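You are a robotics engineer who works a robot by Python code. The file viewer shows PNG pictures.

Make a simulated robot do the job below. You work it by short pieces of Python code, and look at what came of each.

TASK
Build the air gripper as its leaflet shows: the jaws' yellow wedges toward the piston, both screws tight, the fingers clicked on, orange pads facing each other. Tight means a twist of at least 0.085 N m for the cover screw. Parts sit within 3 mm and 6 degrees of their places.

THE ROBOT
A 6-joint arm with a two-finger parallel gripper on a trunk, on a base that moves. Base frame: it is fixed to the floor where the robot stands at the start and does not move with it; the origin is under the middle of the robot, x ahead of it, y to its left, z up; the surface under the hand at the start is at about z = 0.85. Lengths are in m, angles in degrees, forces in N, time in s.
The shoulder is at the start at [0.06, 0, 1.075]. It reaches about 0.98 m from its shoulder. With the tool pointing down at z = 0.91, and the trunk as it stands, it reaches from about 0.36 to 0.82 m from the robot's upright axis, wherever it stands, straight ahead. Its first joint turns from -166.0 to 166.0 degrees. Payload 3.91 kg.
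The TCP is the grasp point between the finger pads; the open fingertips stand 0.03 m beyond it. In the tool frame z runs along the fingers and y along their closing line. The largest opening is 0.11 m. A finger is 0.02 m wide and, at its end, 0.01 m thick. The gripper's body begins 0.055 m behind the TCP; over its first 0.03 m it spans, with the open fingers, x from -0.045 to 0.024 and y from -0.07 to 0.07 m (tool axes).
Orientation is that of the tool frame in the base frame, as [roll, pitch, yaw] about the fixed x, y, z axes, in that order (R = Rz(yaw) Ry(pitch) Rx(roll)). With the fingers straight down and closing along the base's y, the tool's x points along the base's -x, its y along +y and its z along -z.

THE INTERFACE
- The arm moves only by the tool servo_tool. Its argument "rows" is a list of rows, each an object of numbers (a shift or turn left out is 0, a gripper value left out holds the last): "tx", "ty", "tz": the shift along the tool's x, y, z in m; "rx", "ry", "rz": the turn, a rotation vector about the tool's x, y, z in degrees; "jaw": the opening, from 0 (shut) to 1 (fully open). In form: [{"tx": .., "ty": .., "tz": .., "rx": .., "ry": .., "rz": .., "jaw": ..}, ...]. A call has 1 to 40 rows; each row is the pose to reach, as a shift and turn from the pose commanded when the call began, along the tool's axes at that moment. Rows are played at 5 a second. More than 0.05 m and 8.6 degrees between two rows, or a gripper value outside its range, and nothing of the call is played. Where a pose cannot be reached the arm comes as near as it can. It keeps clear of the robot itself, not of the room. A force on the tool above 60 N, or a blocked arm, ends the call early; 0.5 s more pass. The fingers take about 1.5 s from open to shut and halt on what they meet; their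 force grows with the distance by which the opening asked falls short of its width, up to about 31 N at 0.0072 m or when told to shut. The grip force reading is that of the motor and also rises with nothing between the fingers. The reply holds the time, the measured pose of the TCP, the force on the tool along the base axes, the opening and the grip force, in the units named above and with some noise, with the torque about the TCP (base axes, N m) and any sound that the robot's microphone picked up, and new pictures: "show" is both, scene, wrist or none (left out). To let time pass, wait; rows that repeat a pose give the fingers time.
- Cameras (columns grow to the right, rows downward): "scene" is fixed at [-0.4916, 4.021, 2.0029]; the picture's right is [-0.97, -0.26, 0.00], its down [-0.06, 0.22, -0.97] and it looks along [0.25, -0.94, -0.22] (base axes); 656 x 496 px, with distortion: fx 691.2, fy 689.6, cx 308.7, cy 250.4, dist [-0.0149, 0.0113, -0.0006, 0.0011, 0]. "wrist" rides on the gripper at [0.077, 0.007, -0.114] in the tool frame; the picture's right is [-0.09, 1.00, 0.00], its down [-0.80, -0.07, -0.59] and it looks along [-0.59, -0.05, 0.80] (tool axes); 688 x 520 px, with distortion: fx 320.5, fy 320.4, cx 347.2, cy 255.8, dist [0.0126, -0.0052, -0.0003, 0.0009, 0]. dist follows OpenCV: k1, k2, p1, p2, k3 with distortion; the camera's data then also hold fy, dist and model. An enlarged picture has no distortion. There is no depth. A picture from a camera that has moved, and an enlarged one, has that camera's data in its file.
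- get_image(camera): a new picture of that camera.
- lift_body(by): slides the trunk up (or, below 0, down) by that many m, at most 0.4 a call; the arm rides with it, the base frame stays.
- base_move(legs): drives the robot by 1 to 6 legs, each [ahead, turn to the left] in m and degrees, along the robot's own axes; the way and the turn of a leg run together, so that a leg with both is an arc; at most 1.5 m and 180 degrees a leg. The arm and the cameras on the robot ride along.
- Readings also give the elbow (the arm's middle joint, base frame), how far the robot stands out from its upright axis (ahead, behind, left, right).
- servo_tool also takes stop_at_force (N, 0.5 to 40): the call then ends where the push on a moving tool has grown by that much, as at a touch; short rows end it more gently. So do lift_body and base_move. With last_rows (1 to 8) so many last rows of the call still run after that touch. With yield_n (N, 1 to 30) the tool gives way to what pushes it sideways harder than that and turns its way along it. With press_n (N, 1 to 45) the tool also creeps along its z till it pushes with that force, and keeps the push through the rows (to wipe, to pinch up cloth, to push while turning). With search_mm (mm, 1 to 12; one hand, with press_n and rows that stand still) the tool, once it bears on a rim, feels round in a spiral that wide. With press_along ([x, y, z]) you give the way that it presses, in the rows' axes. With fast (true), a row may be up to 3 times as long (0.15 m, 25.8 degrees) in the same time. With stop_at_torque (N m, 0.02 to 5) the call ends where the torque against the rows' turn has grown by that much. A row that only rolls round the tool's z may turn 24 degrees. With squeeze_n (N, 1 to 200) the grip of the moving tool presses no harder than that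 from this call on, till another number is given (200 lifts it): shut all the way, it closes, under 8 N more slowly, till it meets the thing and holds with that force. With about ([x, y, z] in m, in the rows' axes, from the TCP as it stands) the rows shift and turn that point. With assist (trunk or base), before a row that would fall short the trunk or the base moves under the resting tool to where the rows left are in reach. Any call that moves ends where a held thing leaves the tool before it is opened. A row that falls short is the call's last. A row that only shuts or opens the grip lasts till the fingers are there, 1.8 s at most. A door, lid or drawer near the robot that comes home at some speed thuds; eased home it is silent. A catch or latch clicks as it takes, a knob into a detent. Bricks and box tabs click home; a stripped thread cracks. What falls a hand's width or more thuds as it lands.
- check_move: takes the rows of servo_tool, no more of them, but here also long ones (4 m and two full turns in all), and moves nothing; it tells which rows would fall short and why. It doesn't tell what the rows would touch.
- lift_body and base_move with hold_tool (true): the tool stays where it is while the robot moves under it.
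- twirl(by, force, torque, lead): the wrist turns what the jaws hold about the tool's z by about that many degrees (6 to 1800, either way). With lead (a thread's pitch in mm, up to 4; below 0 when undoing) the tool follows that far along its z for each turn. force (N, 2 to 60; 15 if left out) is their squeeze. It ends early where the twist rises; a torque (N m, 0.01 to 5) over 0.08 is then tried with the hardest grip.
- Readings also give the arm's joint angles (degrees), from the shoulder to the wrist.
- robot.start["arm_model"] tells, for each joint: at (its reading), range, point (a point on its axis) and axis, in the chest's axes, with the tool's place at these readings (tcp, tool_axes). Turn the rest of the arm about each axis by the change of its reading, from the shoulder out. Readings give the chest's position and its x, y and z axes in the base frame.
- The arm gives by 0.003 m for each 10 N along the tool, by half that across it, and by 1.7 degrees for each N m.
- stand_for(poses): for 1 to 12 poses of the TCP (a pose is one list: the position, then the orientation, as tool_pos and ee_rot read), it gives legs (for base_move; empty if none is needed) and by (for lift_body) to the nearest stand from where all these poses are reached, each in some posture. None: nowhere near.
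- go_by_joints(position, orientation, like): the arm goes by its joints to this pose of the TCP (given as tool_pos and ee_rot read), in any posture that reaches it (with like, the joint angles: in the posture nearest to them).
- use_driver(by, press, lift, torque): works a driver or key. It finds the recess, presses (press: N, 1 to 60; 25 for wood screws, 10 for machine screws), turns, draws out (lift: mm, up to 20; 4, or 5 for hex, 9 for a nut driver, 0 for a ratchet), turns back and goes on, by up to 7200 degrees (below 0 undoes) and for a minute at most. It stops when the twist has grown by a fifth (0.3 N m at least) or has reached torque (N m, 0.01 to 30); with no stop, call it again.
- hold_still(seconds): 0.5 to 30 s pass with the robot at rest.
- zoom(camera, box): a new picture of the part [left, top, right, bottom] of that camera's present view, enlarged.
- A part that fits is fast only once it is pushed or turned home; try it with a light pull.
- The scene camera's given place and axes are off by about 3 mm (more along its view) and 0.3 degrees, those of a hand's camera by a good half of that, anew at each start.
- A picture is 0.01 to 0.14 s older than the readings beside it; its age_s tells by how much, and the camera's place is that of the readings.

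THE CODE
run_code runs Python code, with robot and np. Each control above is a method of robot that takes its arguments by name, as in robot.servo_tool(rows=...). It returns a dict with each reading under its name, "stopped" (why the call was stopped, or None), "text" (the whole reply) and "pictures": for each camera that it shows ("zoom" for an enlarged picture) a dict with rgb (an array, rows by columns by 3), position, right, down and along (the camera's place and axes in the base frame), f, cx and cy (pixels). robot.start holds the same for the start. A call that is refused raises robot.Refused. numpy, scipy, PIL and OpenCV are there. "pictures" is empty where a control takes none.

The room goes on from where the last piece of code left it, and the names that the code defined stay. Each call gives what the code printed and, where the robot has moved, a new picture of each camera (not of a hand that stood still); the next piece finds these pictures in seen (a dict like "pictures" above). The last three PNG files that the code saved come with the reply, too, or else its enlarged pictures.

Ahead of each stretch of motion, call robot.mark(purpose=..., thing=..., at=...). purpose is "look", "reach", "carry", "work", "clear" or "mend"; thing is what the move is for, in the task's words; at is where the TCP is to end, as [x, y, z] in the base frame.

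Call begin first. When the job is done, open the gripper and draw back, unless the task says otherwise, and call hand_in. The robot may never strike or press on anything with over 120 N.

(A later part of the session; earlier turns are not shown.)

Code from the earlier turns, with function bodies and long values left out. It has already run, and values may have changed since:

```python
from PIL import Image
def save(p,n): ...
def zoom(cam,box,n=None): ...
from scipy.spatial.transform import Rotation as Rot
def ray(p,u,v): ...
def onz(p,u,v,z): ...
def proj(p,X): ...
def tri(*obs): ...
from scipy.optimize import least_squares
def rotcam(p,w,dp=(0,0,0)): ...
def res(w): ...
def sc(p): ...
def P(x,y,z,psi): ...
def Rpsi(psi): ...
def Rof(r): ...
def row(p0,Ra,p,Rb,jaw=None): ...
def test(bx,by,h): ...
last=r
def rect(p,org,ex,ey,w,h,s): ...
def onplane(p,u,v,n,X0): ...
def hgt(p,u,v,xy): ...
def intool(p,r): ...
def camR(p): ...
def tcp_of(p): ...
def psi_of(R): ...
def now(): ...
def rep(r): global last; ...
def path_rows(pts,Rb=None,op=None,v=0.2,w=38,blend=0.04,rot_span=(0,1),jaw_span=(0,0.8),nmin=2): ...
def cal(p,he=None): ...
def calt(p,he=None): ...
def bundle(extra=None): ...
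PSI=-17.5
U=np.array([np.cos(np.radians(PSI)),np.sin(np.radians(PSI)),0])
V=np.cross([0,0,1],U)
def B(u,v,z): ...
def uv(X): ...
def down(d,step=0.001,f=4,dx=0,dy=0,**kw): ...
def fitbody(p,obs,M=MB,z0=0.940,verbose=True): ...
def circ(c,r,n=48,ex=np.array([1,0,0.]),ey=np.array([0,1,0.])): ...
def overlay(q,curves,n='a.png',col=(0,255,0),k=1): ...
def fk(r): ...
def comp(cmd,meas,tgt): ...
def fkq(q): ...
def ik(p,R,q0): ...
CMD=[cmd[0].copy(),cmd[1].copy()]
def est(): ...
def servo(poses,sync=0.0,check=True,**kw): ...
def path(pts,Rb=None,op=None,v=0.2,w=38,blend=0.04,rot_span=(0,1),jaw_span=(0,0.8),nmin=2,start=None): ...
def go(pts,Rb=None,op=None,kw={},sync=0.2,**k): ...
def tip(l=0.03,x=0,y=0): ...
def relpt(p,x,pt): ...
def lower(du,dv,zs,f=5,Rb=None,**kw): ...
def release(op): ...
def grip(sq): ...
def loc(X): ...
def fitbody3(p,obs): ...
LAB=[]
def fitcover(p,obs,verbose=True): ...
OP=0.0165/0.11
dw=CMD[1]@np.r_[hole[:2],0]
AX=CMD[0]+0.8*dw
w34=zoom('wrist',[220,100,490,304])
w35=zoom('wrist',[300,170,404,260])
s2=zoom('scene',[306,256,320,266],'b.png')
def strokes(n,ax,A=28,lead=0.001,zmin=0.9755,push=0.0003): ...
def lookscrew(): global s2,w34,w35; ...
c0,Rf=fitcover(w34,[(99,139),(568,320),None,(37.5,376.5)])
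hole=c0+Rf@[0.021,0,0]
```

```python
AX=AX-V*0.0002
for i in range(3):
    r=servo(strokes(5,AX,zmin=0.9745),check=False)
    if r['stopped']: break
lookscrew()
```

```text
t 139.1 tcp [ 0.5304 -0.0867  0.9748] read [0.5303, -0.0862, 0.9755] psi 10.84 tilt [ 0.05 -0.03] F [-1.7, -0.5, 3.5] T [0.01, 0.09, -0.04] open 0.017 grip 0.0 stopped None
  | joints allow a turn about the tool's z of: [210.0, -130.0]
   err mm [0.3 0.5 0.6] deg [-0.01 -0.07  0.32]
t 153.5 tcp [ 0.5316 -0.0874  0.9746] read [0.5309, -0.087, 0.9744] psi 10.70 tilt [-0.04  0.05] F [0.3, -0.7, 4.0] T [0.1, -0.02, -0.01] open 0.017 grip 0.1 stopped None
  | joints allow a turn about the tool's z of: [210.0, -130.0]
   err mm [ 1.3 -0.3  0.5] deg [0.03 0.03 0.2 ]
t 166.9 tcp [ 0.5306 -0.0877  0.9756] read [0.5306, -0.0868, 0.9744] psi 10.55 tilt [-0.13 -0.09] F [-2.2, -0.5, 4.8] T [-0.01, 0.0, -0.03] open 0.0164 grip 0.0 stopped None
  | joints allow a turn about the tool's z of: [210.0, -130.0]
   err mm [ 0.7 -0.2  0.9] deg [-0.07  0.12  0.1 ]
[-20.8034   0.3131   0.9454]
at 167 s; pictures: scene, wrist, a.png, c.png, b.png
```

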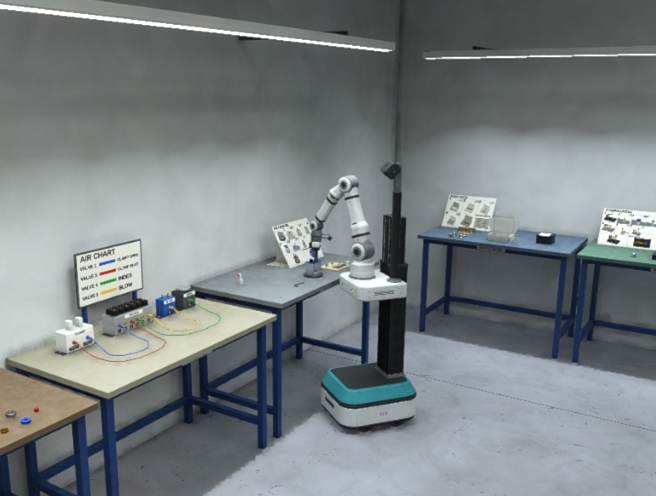

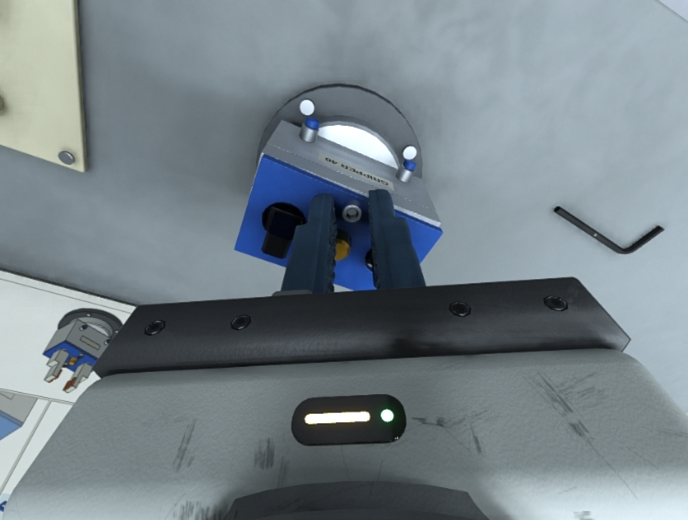

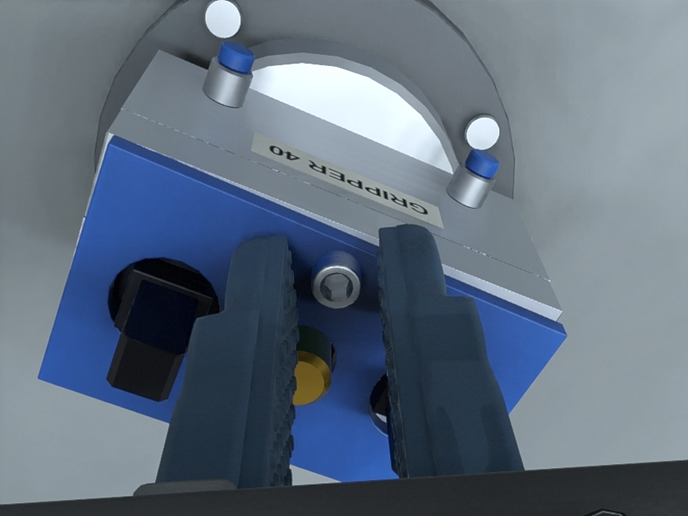

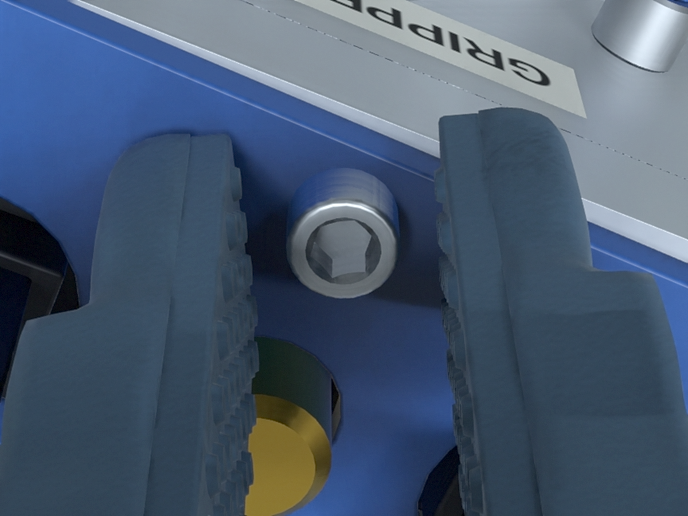

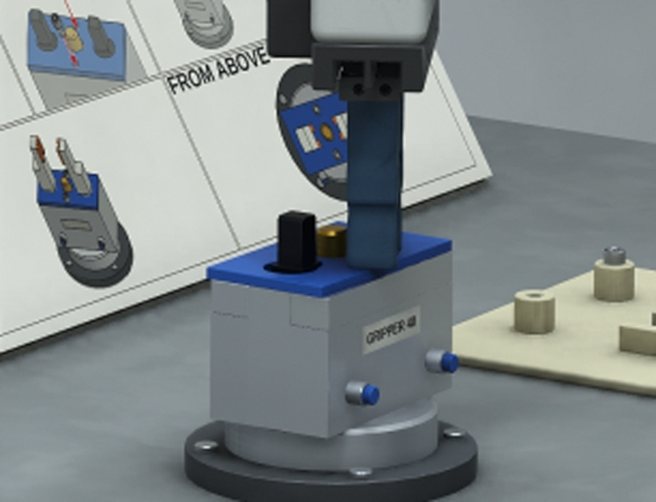

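```python
c0,Rf=fitcover(w34,[(110,144),(567,335),None,(38,378)]);hole=c0+Rf@[0.021,0,0]
x=fitbody3(w34,list(zip(LAB,[(250.5,151),(443,229),(123,110),(550,281)]))+[((-28.7,-49.3,0),(109,133)),((-28.7,49.3,0),(562,310))])
t,R=tcp_of(w34)
print('cover centre',relpt(w34,x,c0),'yaw',psi_of(R@Rf)-PSI-x[3],'holes',relpt(w34,x,hole),relpt(w34,x,c0-Rf@[0.021,0,0]))
ax=B(-21+x[0],x[1],0)
print('head top z',hgt(cal(w35),342.5,251,ax[:2])-ax-[0,0,x[2]*1e-3],'tip',relpt(w34,x,[0,0,0.03]))
z1=zoom('wrist',[230,135,330,265],'a.png');z2=zoom('wrist',[370,190,460,280],'c.png')
s2=zoom('scene',[306,256,320,266]);Image.fromarray(s2['rgb'][190:340,190:470]).resize((1120,600),Image.BICUBIC).save('b.png')
```

```text
cover in tool [-20.66  -9.99  32.8    0.19   0.03   1.44] 0.89 holes [-2.39  0.35 32.85] [-38.94 -20.33  32.74]
body off [ 0.58  0.18 -1.43  0.34] rms 0.75
cover centre [1.7165 0.7394 0.9442] yaw -1.785925257684648 holes [-19.2768   1.2683   0.9442] [22.7098  0.2105  0.9442]
head top z [ 0.     -0.0002  0.9516] tip [-21.2157  -0.1528   0.947 ]
at 167 s; pictures: a.png, c.png, b.png
```

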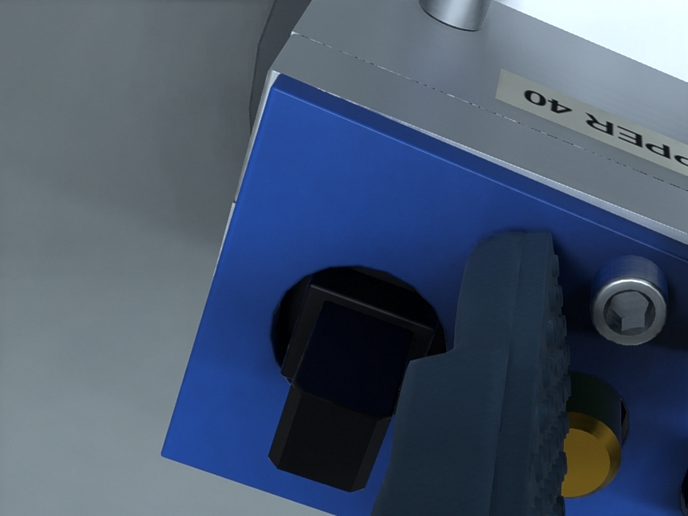

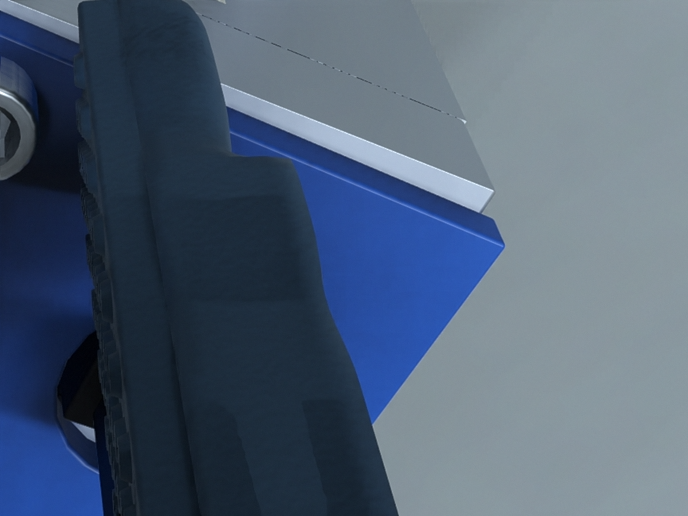

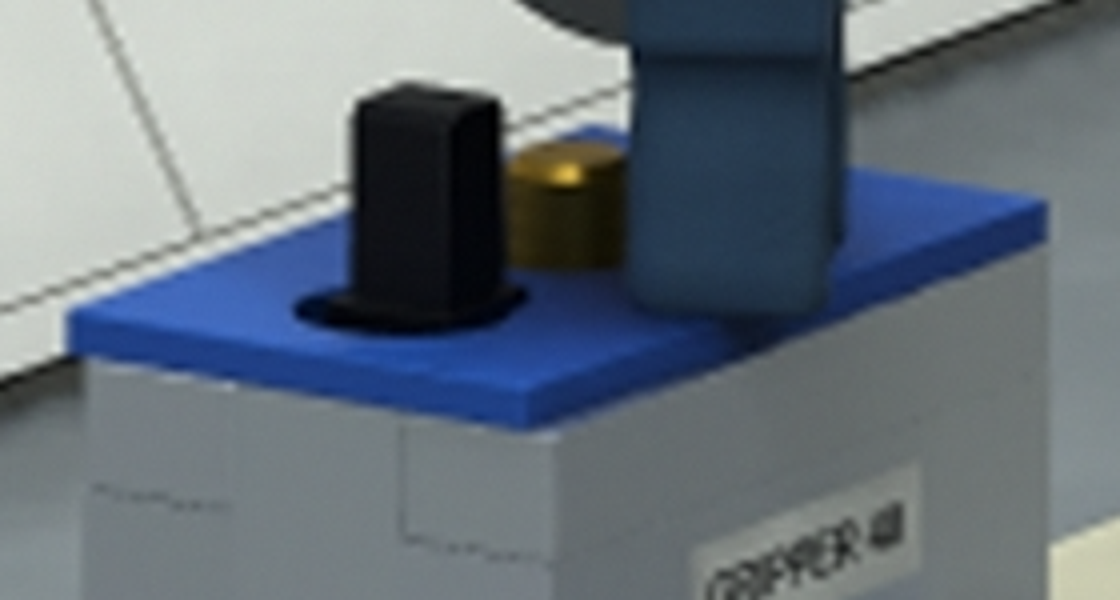

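```python
robot.mark(purpose='mend',thing='cover',at=list(B(0,0,0.967)))
go([np.r_[CMD[0][:2],1.015],B(0,0,1.018),B(0,0,1.005)],PSI+90,op=0.072,blend=0.012,rot_span=(0.42,1.0),jaw_span=(0.45,0.95),w=42)
w36=zoom('wrist',[240,80,470,290]);overlay(w36,[],'a.png',k=1.3)
s2=zoom('scene',[306,256,320,266]);Image.fromarray(s2['rgb'][170:340,190:470]).resize((1120,680),Image.BICUBIC).save('b.png')
```

```text
t 170.6 tcp [ 0.5529 -0.0947  1.0041] read [0.553, -0.0947, 1.0057] psi 72.40 tilt [-0.21  0.08] F [0.5, 0.1, 0.2] T [-0.01, -0.03, 0.0] open 0.0707 grip 0.0 stopped None
  | joints allow a turn about the tool's z of: [270.0, -70.0]
   err mm [ 2.3 -0.8  0. ] deg [ 0.04  0.22 -0.1 ]
at 171 s; pictures: scene, wrist, a.png, b.png
```

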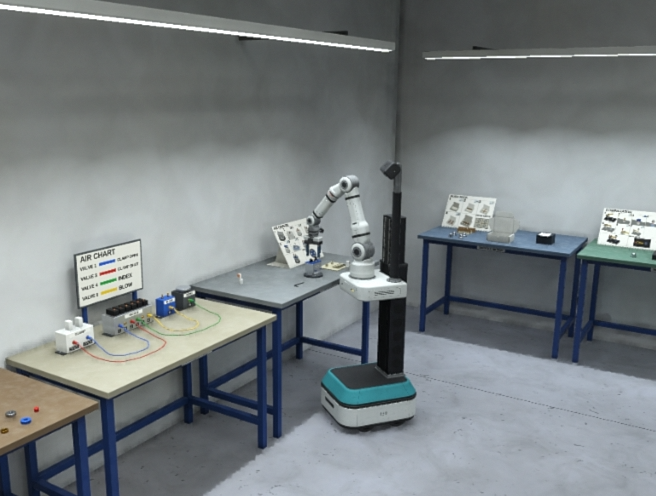

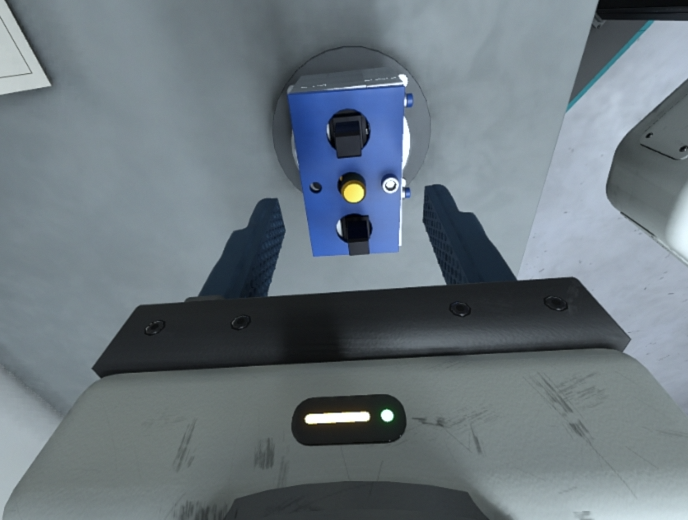

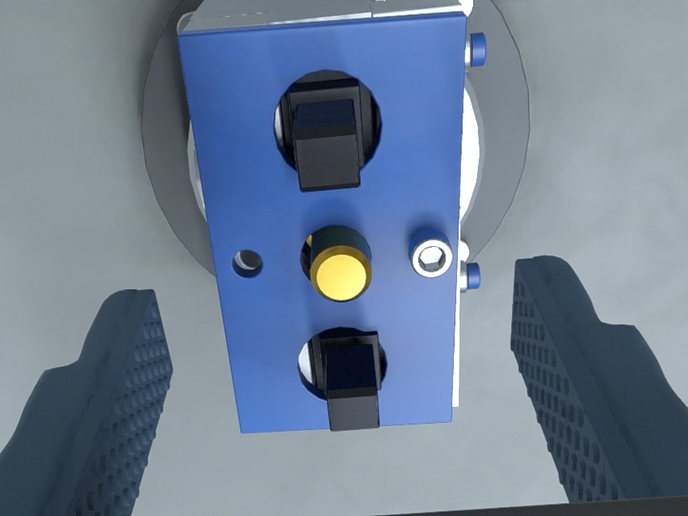

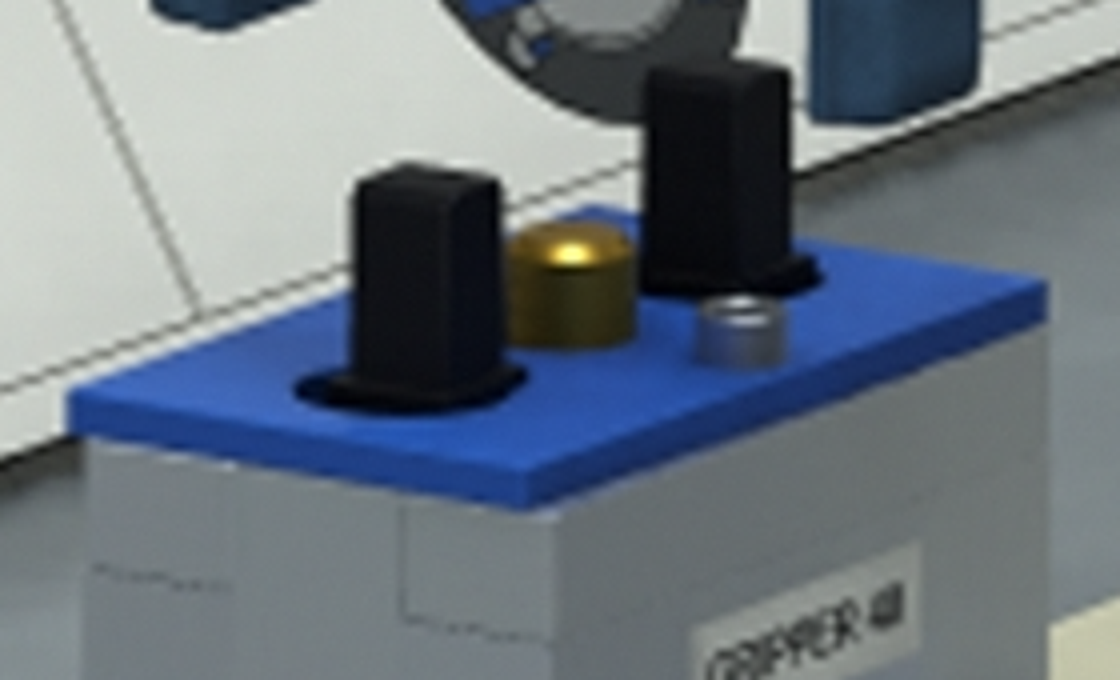

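```python
go([B(-0.2,0,0.99),B(-0.2,0,0.966)],PSI+90,op=0.068,v=0.06)
print(uv(tip()))
grip(10)
w36=zoom('wrist',[230,90,480,300]);overlay(w36,[],'a.png',k=1.3)
s2=zoom('scene',[306,256,320,266]);Image.fromarray(s2['rgb'][170:340,190:470]).resize((1120,680),Image.BICUBIC).save('b.png')
```

```text
t 171.9 tcp [ 0.5502 -0.0925  0.9662] read [0.5515, -0.0922, 0.9676] psi 72.72 tilt [-0.24  0.04] F [-0.8, 0.0, 0.7] T [-0.02, 0.01, -0.03] open 0.0679 grip 0.0 stopped None
  | joints allow a turn about the tool's z of: [270.0, -70.0]
   err mm [0.3 1.1 0.9] deg [0.08 0.21 0.25]
[-0.3887  1.1664  0.9369]
t 177.1 tcp [ 0.5501 -0.0932  0.9663] read [0.5511, -0.0944, 0.9657] psi 72.62 tilt [-0.08 -0.02] F [2.1, 1.3, 1.4] T [0.01, 0.01, -0.1] open 0.0589 grip 9.1 stopped None
  | mean force: [2.08, 0.72, 0.28]
  | joints allow a turn about the tool's z of: [270.0, -70.0]
   err mm [ 0.6 -0.1  0.2] deg [-0.04  0.09  0.08]
at 177 s; pictures: scene, wrist, a.png, b.png
```

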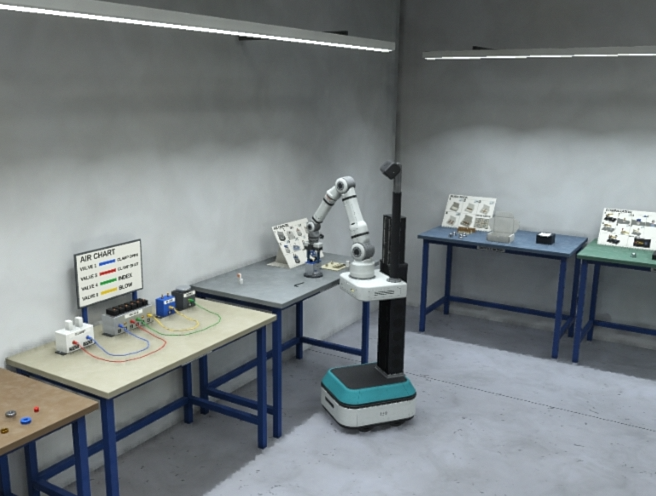

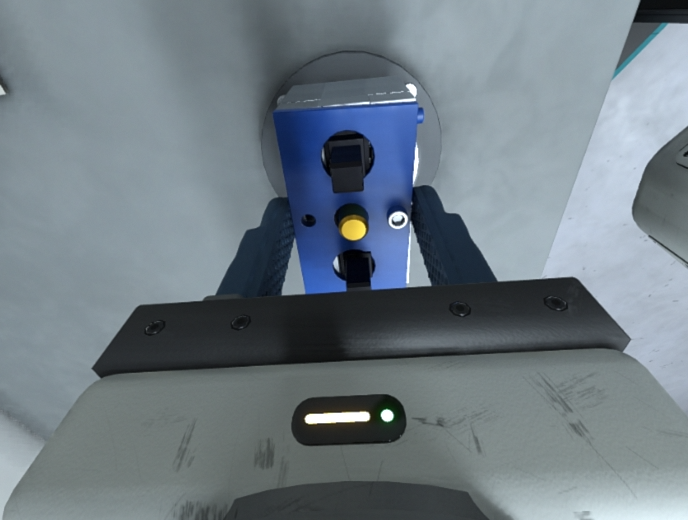

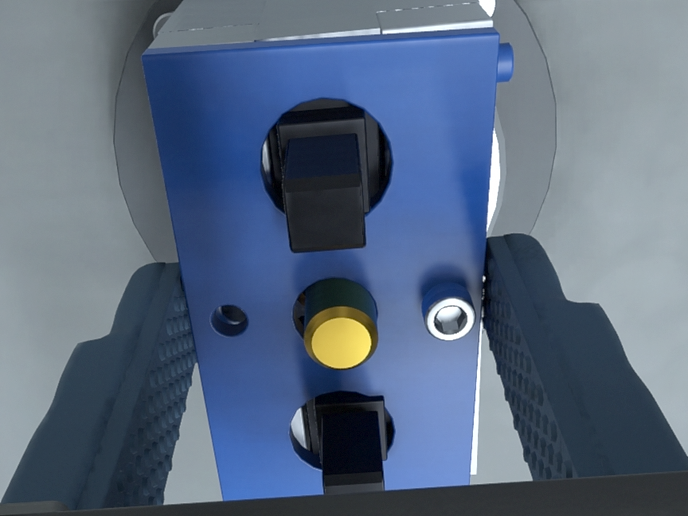

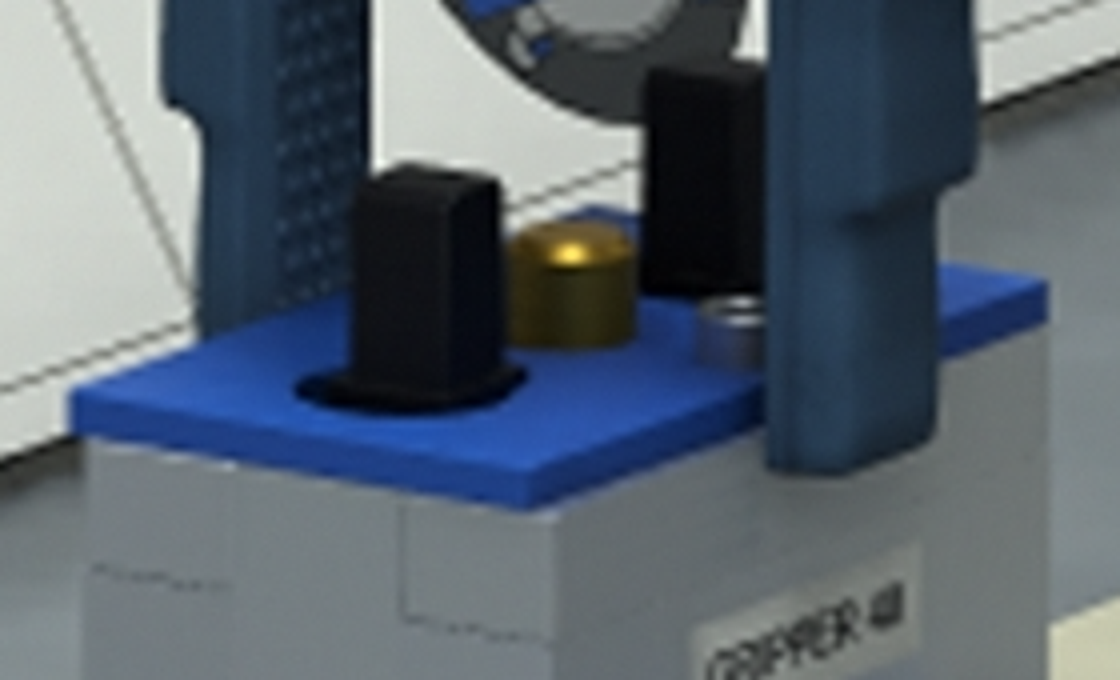

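```python
print('head',[uv(tri((cal(w35),342.5,251),(cal(w36),450.5,318.5))[0])],tri((cal(w35),342.5,251),(cal(w36),450.5,318.5))[1])
print('piston',uv(tri((cal(w35),275,462),(cal(w36),341,343))[0]))
print('cover FR',uv(tri((cal(w34),110,144),(cal(w36),499.5,34))[0]),'BR',uv(tri((cal(w34),38,378),(cal(w36),142,55))[0]))
print('body FR',uv(tri((cal(w34),109,133),(cal(w36),493,21))[0]))
z1=zoom('wrist',[365,190,435,245]);overlay(z1,[],'a.png',k=1.5)
z2=zoom('wrist',[280,190,350,245]);overlay(z2,[],'b.png',k=1.5)
z3=zoom('wrist',[265,75,435,160]);overlay(z3,[],'c.png',k=1.2)
```

```text
head [array([-21.4161,  -0.5136,   0.9524])] [0.03, 0.03]
piston [-0.7222  1.7531  0.9548]
cover FR [-29.3388 -47.7343   0.9469] BR [ 26.8411 -49.405    0.9467]
body FR [-29.1672 -48.8345   0.9421]
at 180 s; pictures: a.png, b.png, c.png
```

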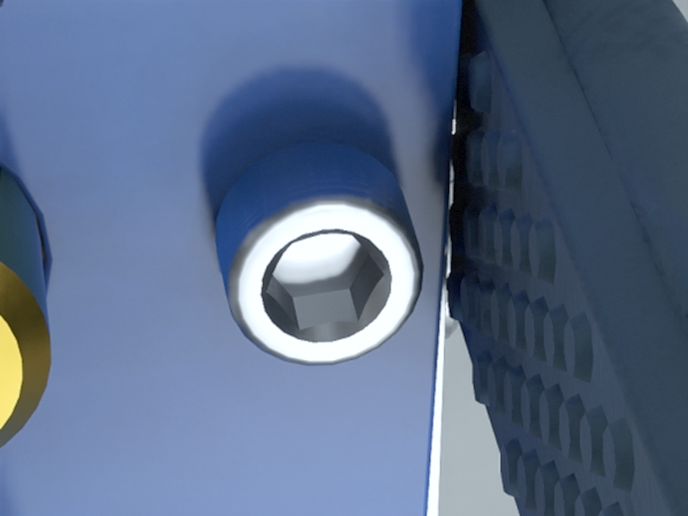

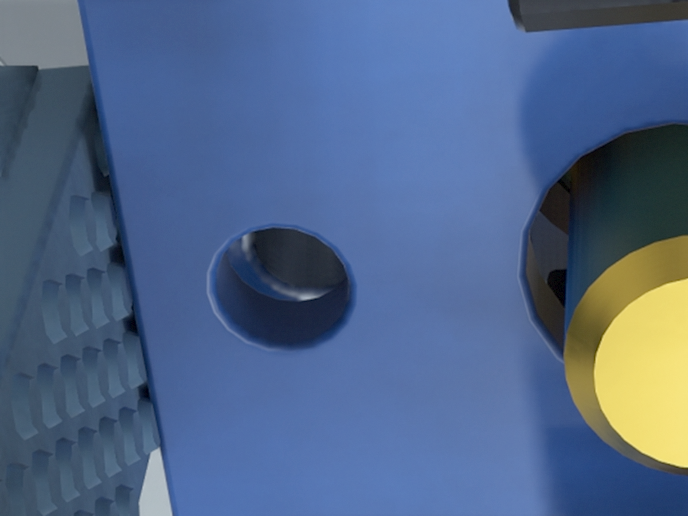

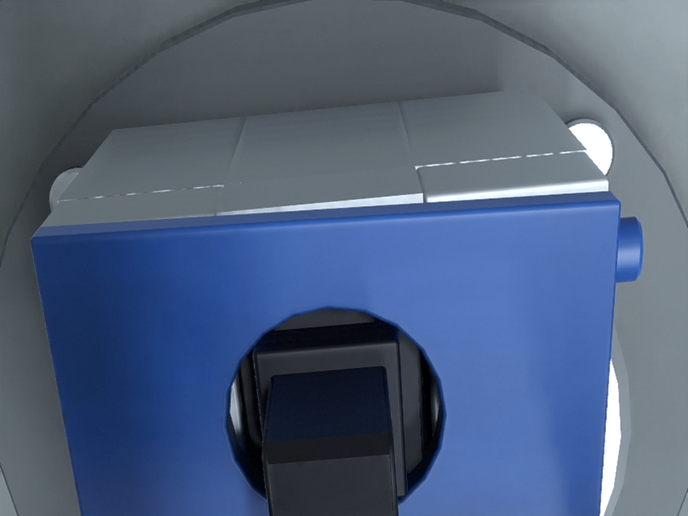

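```python
rep(robot.hold_still(seconds=0.5))
w36=zoom('wrist',[230,70,480,300]);overlay(w36,[],'a.png',k=1.3)
q=cal(z3)
def fitbodyN(obs):
    def res(x):
        Rz=Rot.from_euler('z',x[3],degrees=True).as_matrix()
        return np.r_[np.concatenate([(proj(cal(p),B(x[0],x[1],0.94+(x[2]+m[2])*1e-3)+Rz@(U*m[0]+V*m[1])*1e-3)-np.array(o))*900/p['f'] for p,m,o in obs]),x[3]*0.01]
    s=least_squares(res,np.zeros(4));print('off',s.x.round(2),'rms',np.sqrt(np.mean(s.fun**2)).round(2));return s.x
xb=fitbodyN([(z3,(-28.7,-49.3,0),(608,182)),(z3,(28.7,-49.3,0),(41,226)),(z3,(-28.8,-49.6,-13.2),(586,151)),(z3,(28.8,-49.6,-13.2),(58,200))])
xc=fitbodyN([(z3,(-28.8,-50,4),(621,201)),(z3,(28.8,-50,4),(31,238)),(z2,(21,0,4),(281.5,288))])
print(xc-xb)
print(hgt(cal(z1),326,286,B(-21+xb[0],xb[1],0)[:2])-B(-21+xb[0],xb[1],xb[2]*1e-3))
```

```text
t 182.2 tcp [ 0.5501 -0.0931  0.9663] read [0.5511, -0.0944, 0.9657] psi 72.60 tilt [-0.07 -0.01] F [2.8, 0.5, -0.4] T [0.0, 0.0, -0.08] open 0.0592 grip 8.1 stopped None
  | mean force: [2.34, 0.71, 0.62]
off [-0.54  1.07 -1.87 -0.46] rms 1.1
off [ 0.15  2.06 -0.4  -1.62] rms 0.23
[ 0.6871  0.9812  1.4717 -1.1527]
[-0.0001  0.      0.9523]
at 182 s; pictures: scene, wrist, a.png
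```

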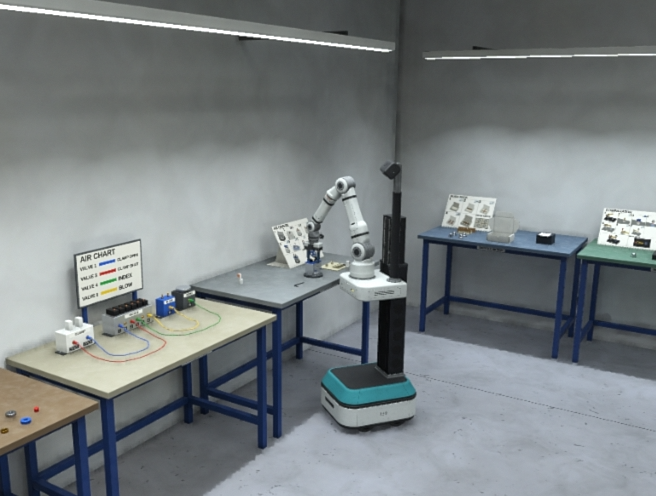

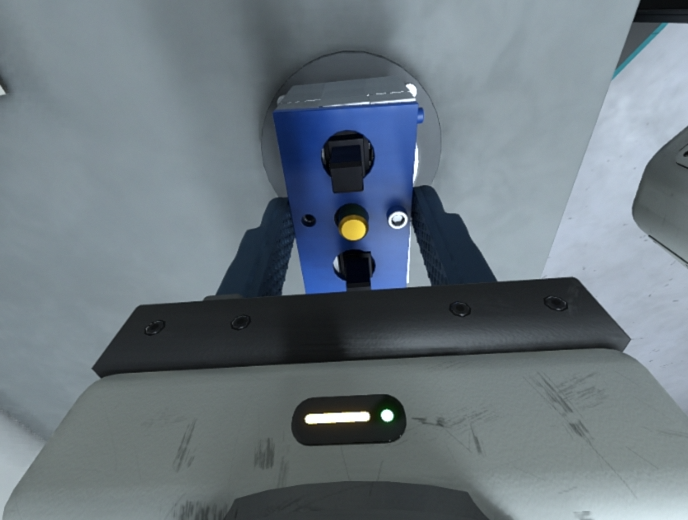

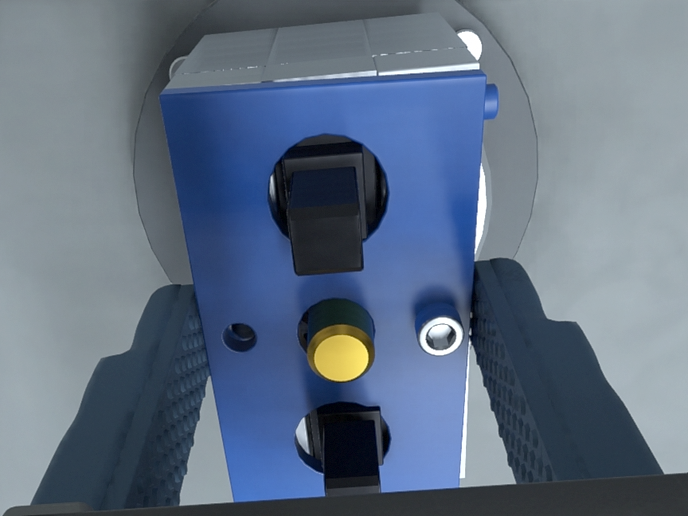

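```python
s_before=zoom('scene',[306,256,320,266])
grip(26)
w36=zoom('wrist',[230,70,480,300]);overlay(w36,[],'a.png',k=1.3)
z2=zoom('wrist',[280,190,350,245]);overlay(z2,[],'c.png',k=1.5)
s2=zoom('scene',[306,256,320,266]);Image.fromarray(s2['rgb'][170:340,190:470]).resize((1120,680),Image.BICUBIC).save('b.png')
```

```text
t 184.7 tcp [ 0.5497 -0.093   0.9663] read [0.5508, -0.0943, 0.9657] psi 72.55 tilt [-0.06  0.01] F [2.0, -0.1, 0.1] T [0.02, -0.07, -0.12] open 0.0584 grip 23.0 stopped None
  | mean force: [2.77, 1.15, 0.78]
  | joints allow a turn about the tool's z of: [270.0, -70.0]
   err mm [-0.1 -0.1  0.1] deg [ 0.02  0.08 -0.  ]
at 185 s; pictures: scene, wrist, a.png, c.png, b.png
```

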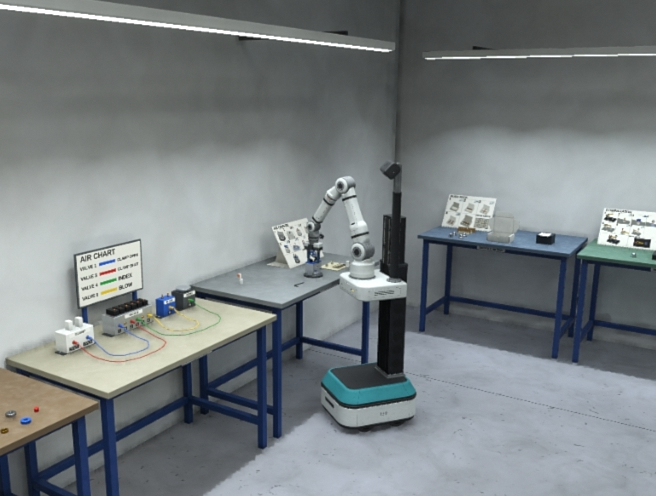

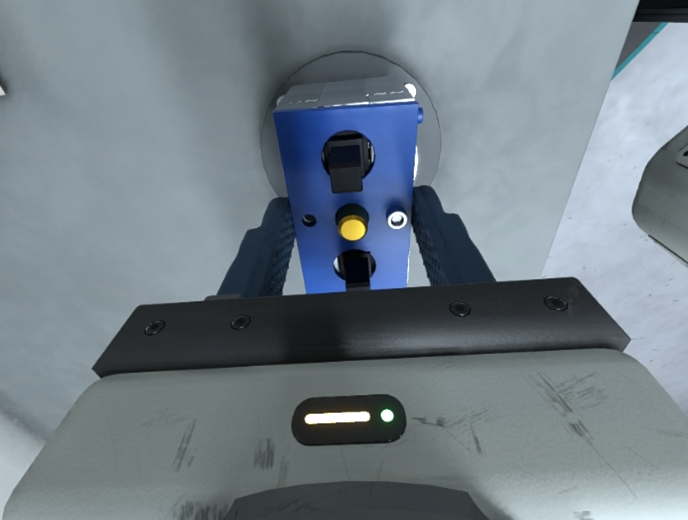

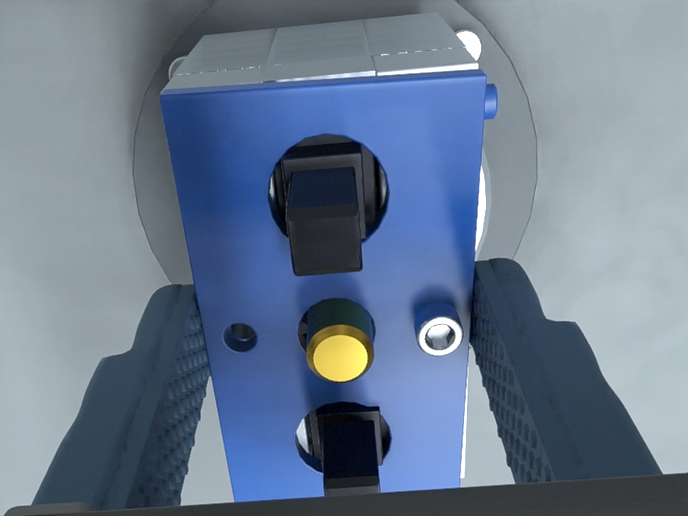

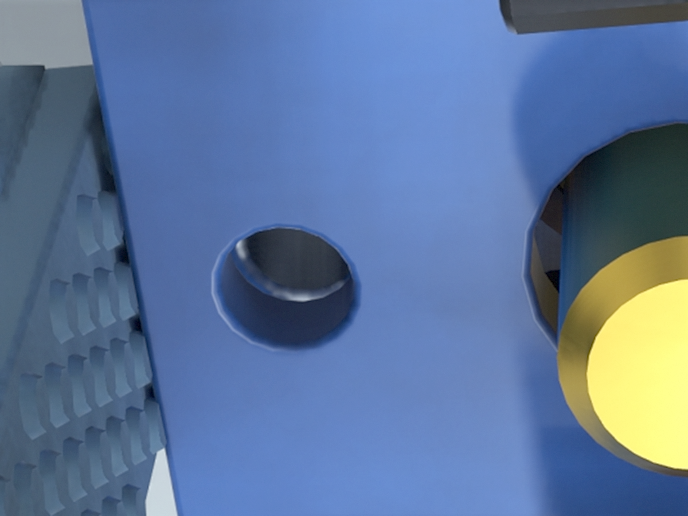

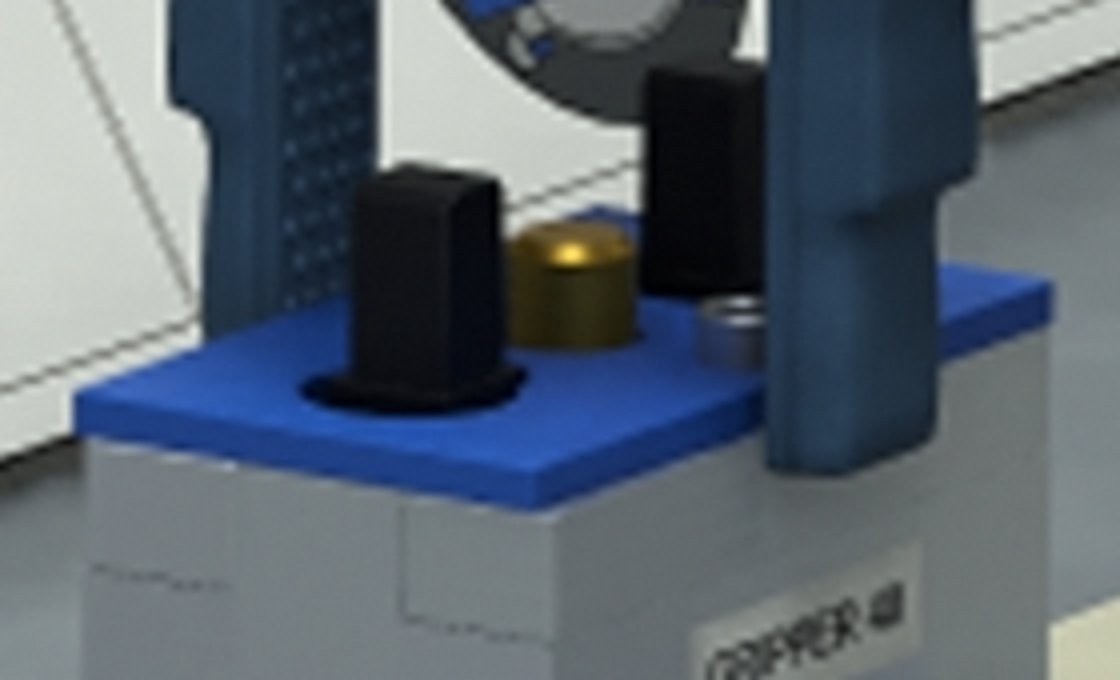

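```python
release(0.068)
w36=zoom('wrist',[230,70,480,300]);overlay(w36,[],'a.png',k=1.3)
z2=zoom('wrist',[280,190,350,245]);overlay(z2,[],'c.png',k=1.5)
s2=zoom('scene',[306,256,320,266]);Image.fromarray(s2['rgb'][170:340,190:470]).resize((1120,680),Image.BICUBIC).save('b.png')
```

```text
t 185.4 tcp [ 0.5503 -0.0924  0.9667] read [0.5506, -0.0943, 0.9655] psi 72.49 tilt [-0.09  0.16] F [0.4, 0.8, -0.2] T [0.0, 0.02, -0.01] open 0.0682 grip 0.0 stopped None
  | mean force: [0.53, 0.53, 0.44]
  | joints allow a turn about the tool's z of: [270.0, -70.0]
   err mm [0.1 0.3 0.2] deg [ 0.12  0.1  -0.04]
at 185 s; pictures: scene, wrist, a.png, c.png, b.png
```

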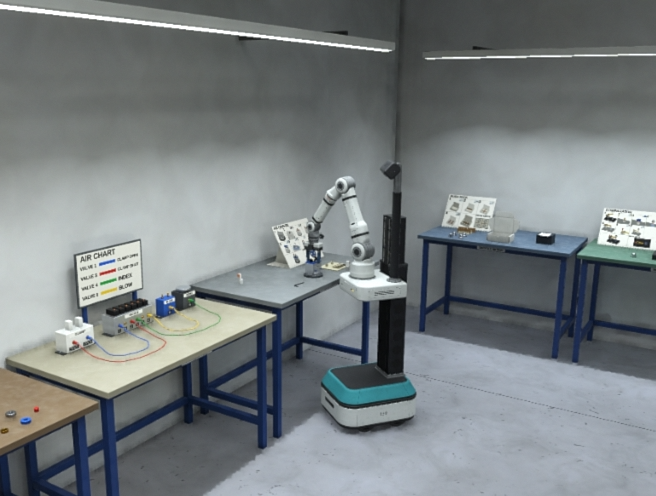

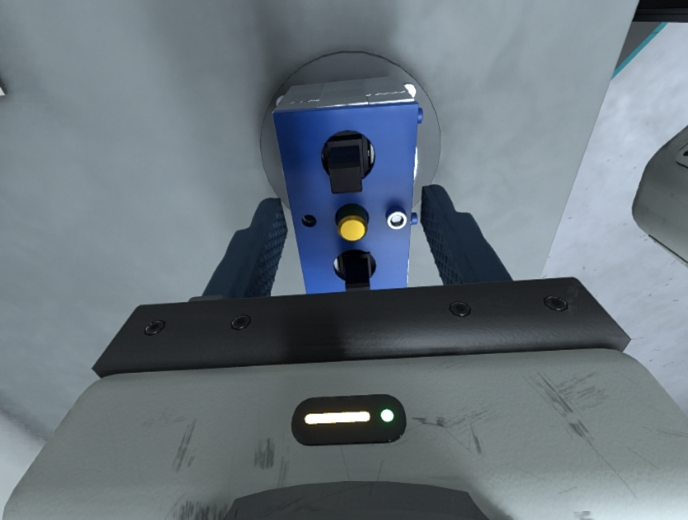

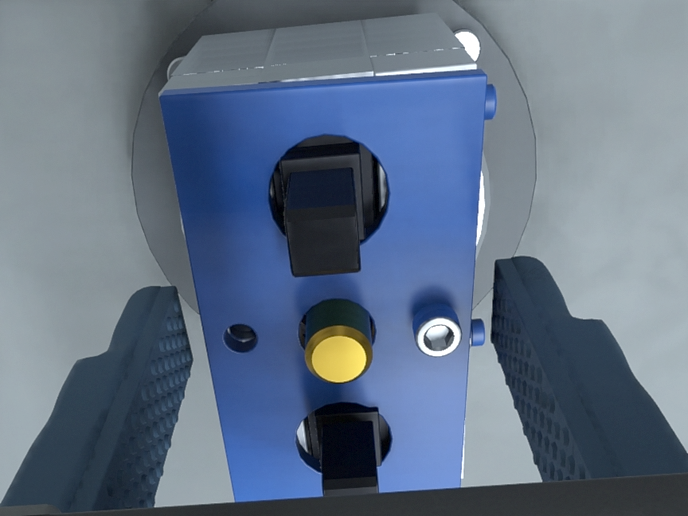

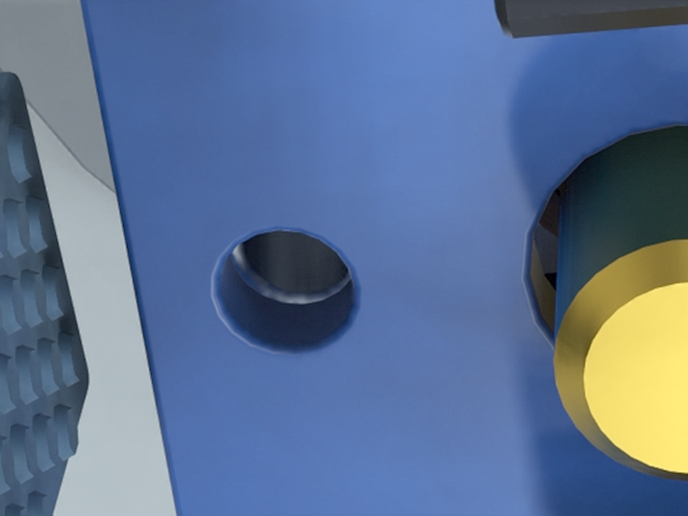

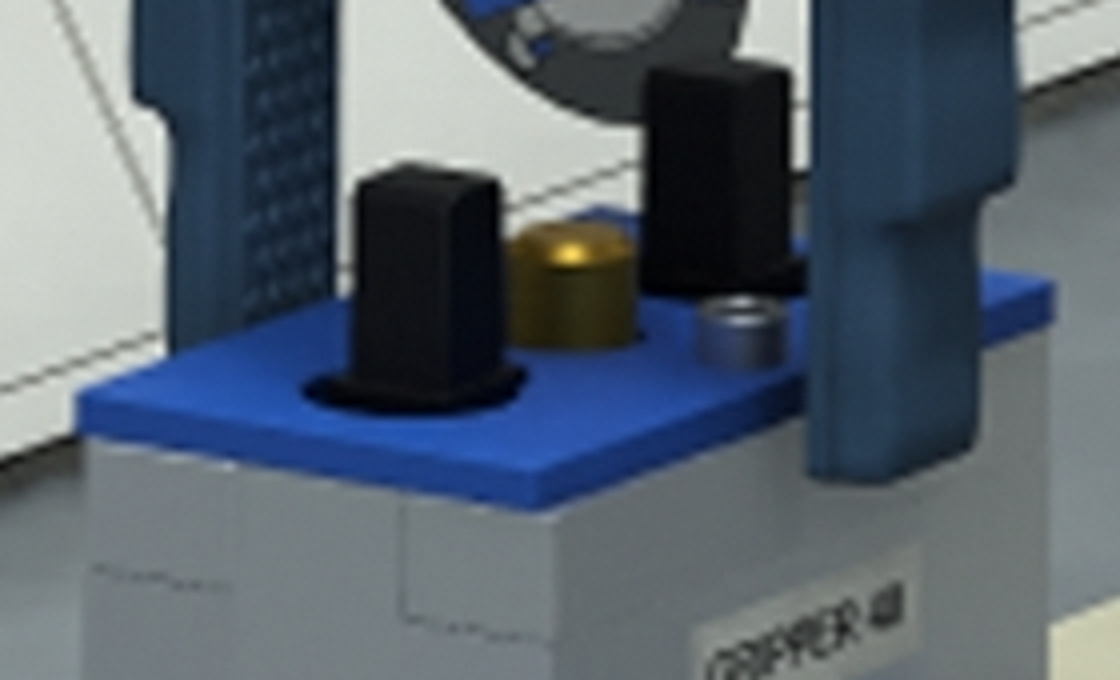

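```python
SA=np.array([0.4976,-0.3966,0.877])
robot.mark(purpose='reach',thing='cover screw',at=[SA[0],SA[1],0.902])
go([np.r_[CMD[0][:2],1.025],[SA[0],SA[1],1.02],[SA[0],SA[1],0.922]],PSI,op=0.02,blend=0.03,jaw_span=(0.3,0.9),rot_span=(0.14,0.92),w=42)
w37=zoom('wrist',[290,150,420,248]);overlay(w37,[],'a.png',k=1.2)
s2=zoom('scene',[306,256,320,266]);Image.fromarray(s2['rgb'][170:340,190:470]).resize((1120,680),Image.BICUBIC).save('b.png');sFront=s2
```

```text
t 189.4 tcp [ 0.4972 -0.3964  0.9222] read [0.4992, -0.3962, 0.9219] psi -17.43 tilt [-0.01  0.08] F [-0.2, 0.8, -0.2] T [-0.01, 0.0, -0.05] open 0.0213 grip 0.0 stopped None
  | joints allow a turn about the tool's z of: [210.0, -130.0]
   err mm [0.5 0.  0.4] deg [0.05 0.01 0.08]
at 189 s; pictures: scene, wrist, a.png, b.png
```

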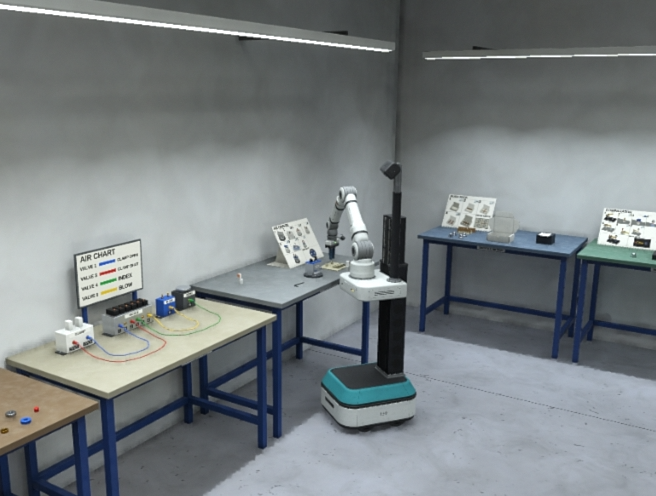

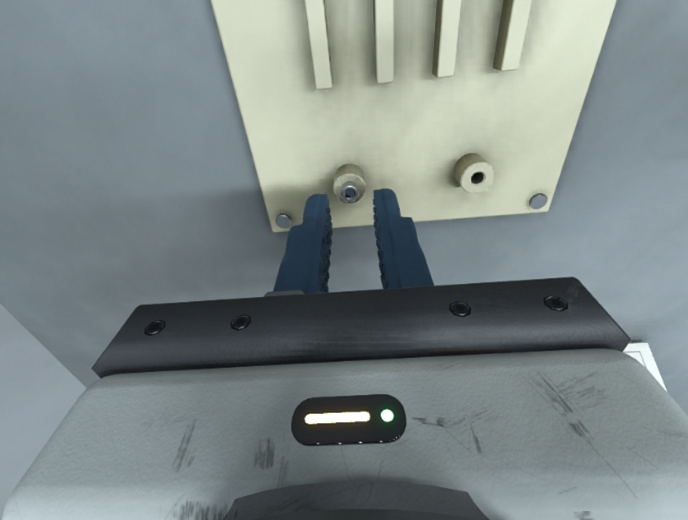

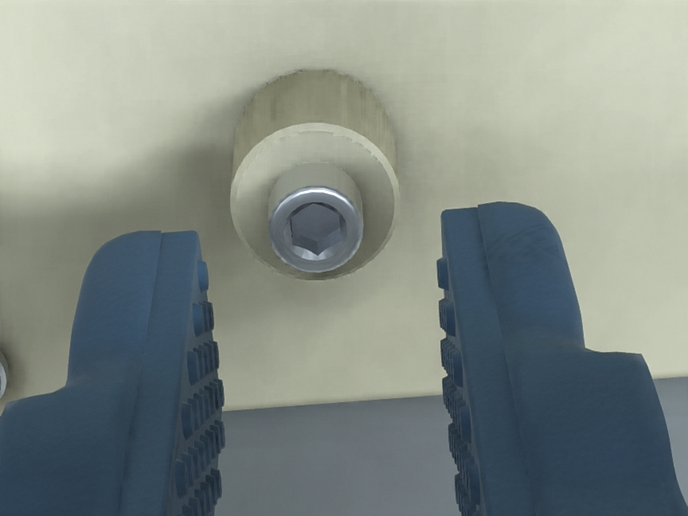

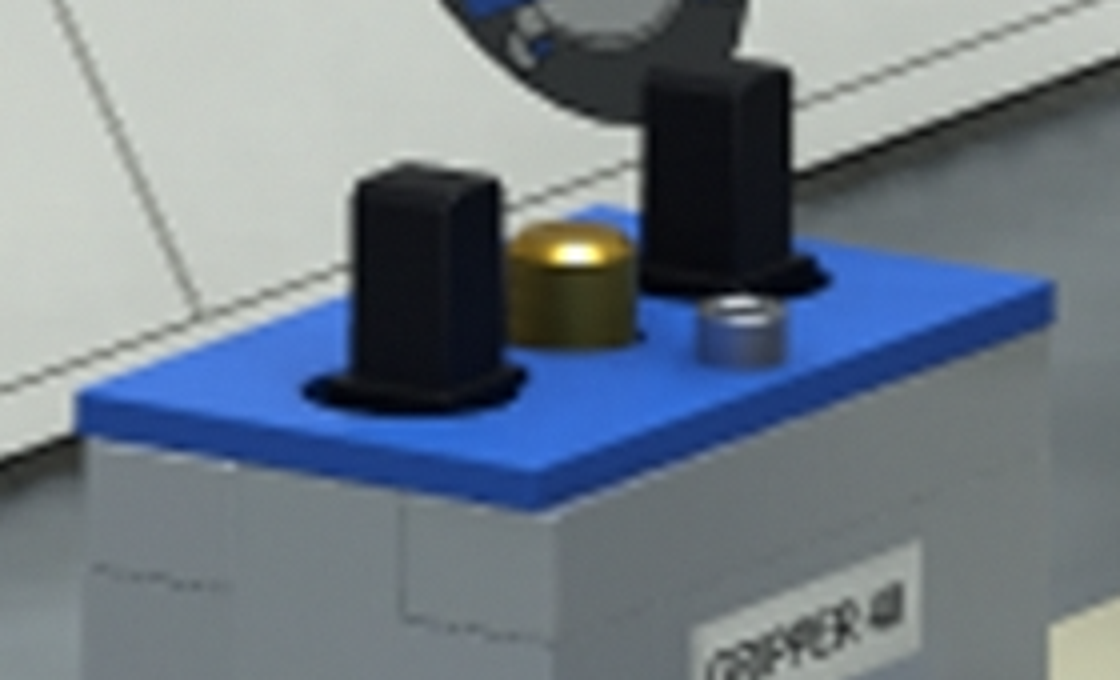

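```python
print(onz(calt(w37),316,230,0.0462)*1000,onz(cal(w37),316,230,0.876))
g=np.r_[(SA-V*0.0005)[:2],0.9019]
servo(path([np.r_[g[:2],0.91],g],PSI,op=0.016,v=0.05)+[(g,Rpsi(PSI),0.0)],squeeze_n=18)
w38=zoom('wrist',[305,175,395,243]);overlay(w38,[],'c.png',k=1.2)
assert 0.007<last['opening']<0.0105
robot.mark(purpose='carry',thing='cover screw',at=list(B(21,0,0.979)))
go([np.r_[g[:2],1.03],B(21,0.3,1.03),B(21,0.3,0.99)],PSI,blend=0.035,v=0.17)
w39=zoom('wrist',[220,90,490,294]);overlay(w39,[],'a.png',k=1.2)
w40=zoom('wrist',[320,170,384,226]);overlay(w40,[],'b.png',k=1.4)
```

```text
[ 0.7272 -0.9932 46.2   ] [ 0.4962 -0.3971  0.876 ]
t 191.1 tcp [ 0.4973 -0.3974  0.9014] read [0.4982, -0.3969, 0.9024] psi -17.47 tilt [-0.01 -0.01] F [-0.2, 0.6, 1.1] T [-0.02, -0.01, -0.02] open 0.0088 grip 19.9 stopped None
  | joints allow a turn about the tool's z of: [210.0, -130.0]
   err mm [ 0.3 -0.2  0.3] deg [0.01 0.04 0.05]
t 195.1 tcp [ 0.5693 -0.099   0.9906] read [0.5712, -0.0997, 0.9909] psi -17.43 tilt [-0.06 -0.  ] F [-0.1, 0.1, 0.3] T [0.0, 0.03, 0.04] open 0.0088 grip 19.9 stopped None
  | joints allow a turn about the tool's z of: [180.0, -160.0]
   err mm [-0.3  0.6  0.7] deg [0.01 0.07 0.08]
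at 195 s; pictures: scene, wrist, c.png, a.png, b.png
```

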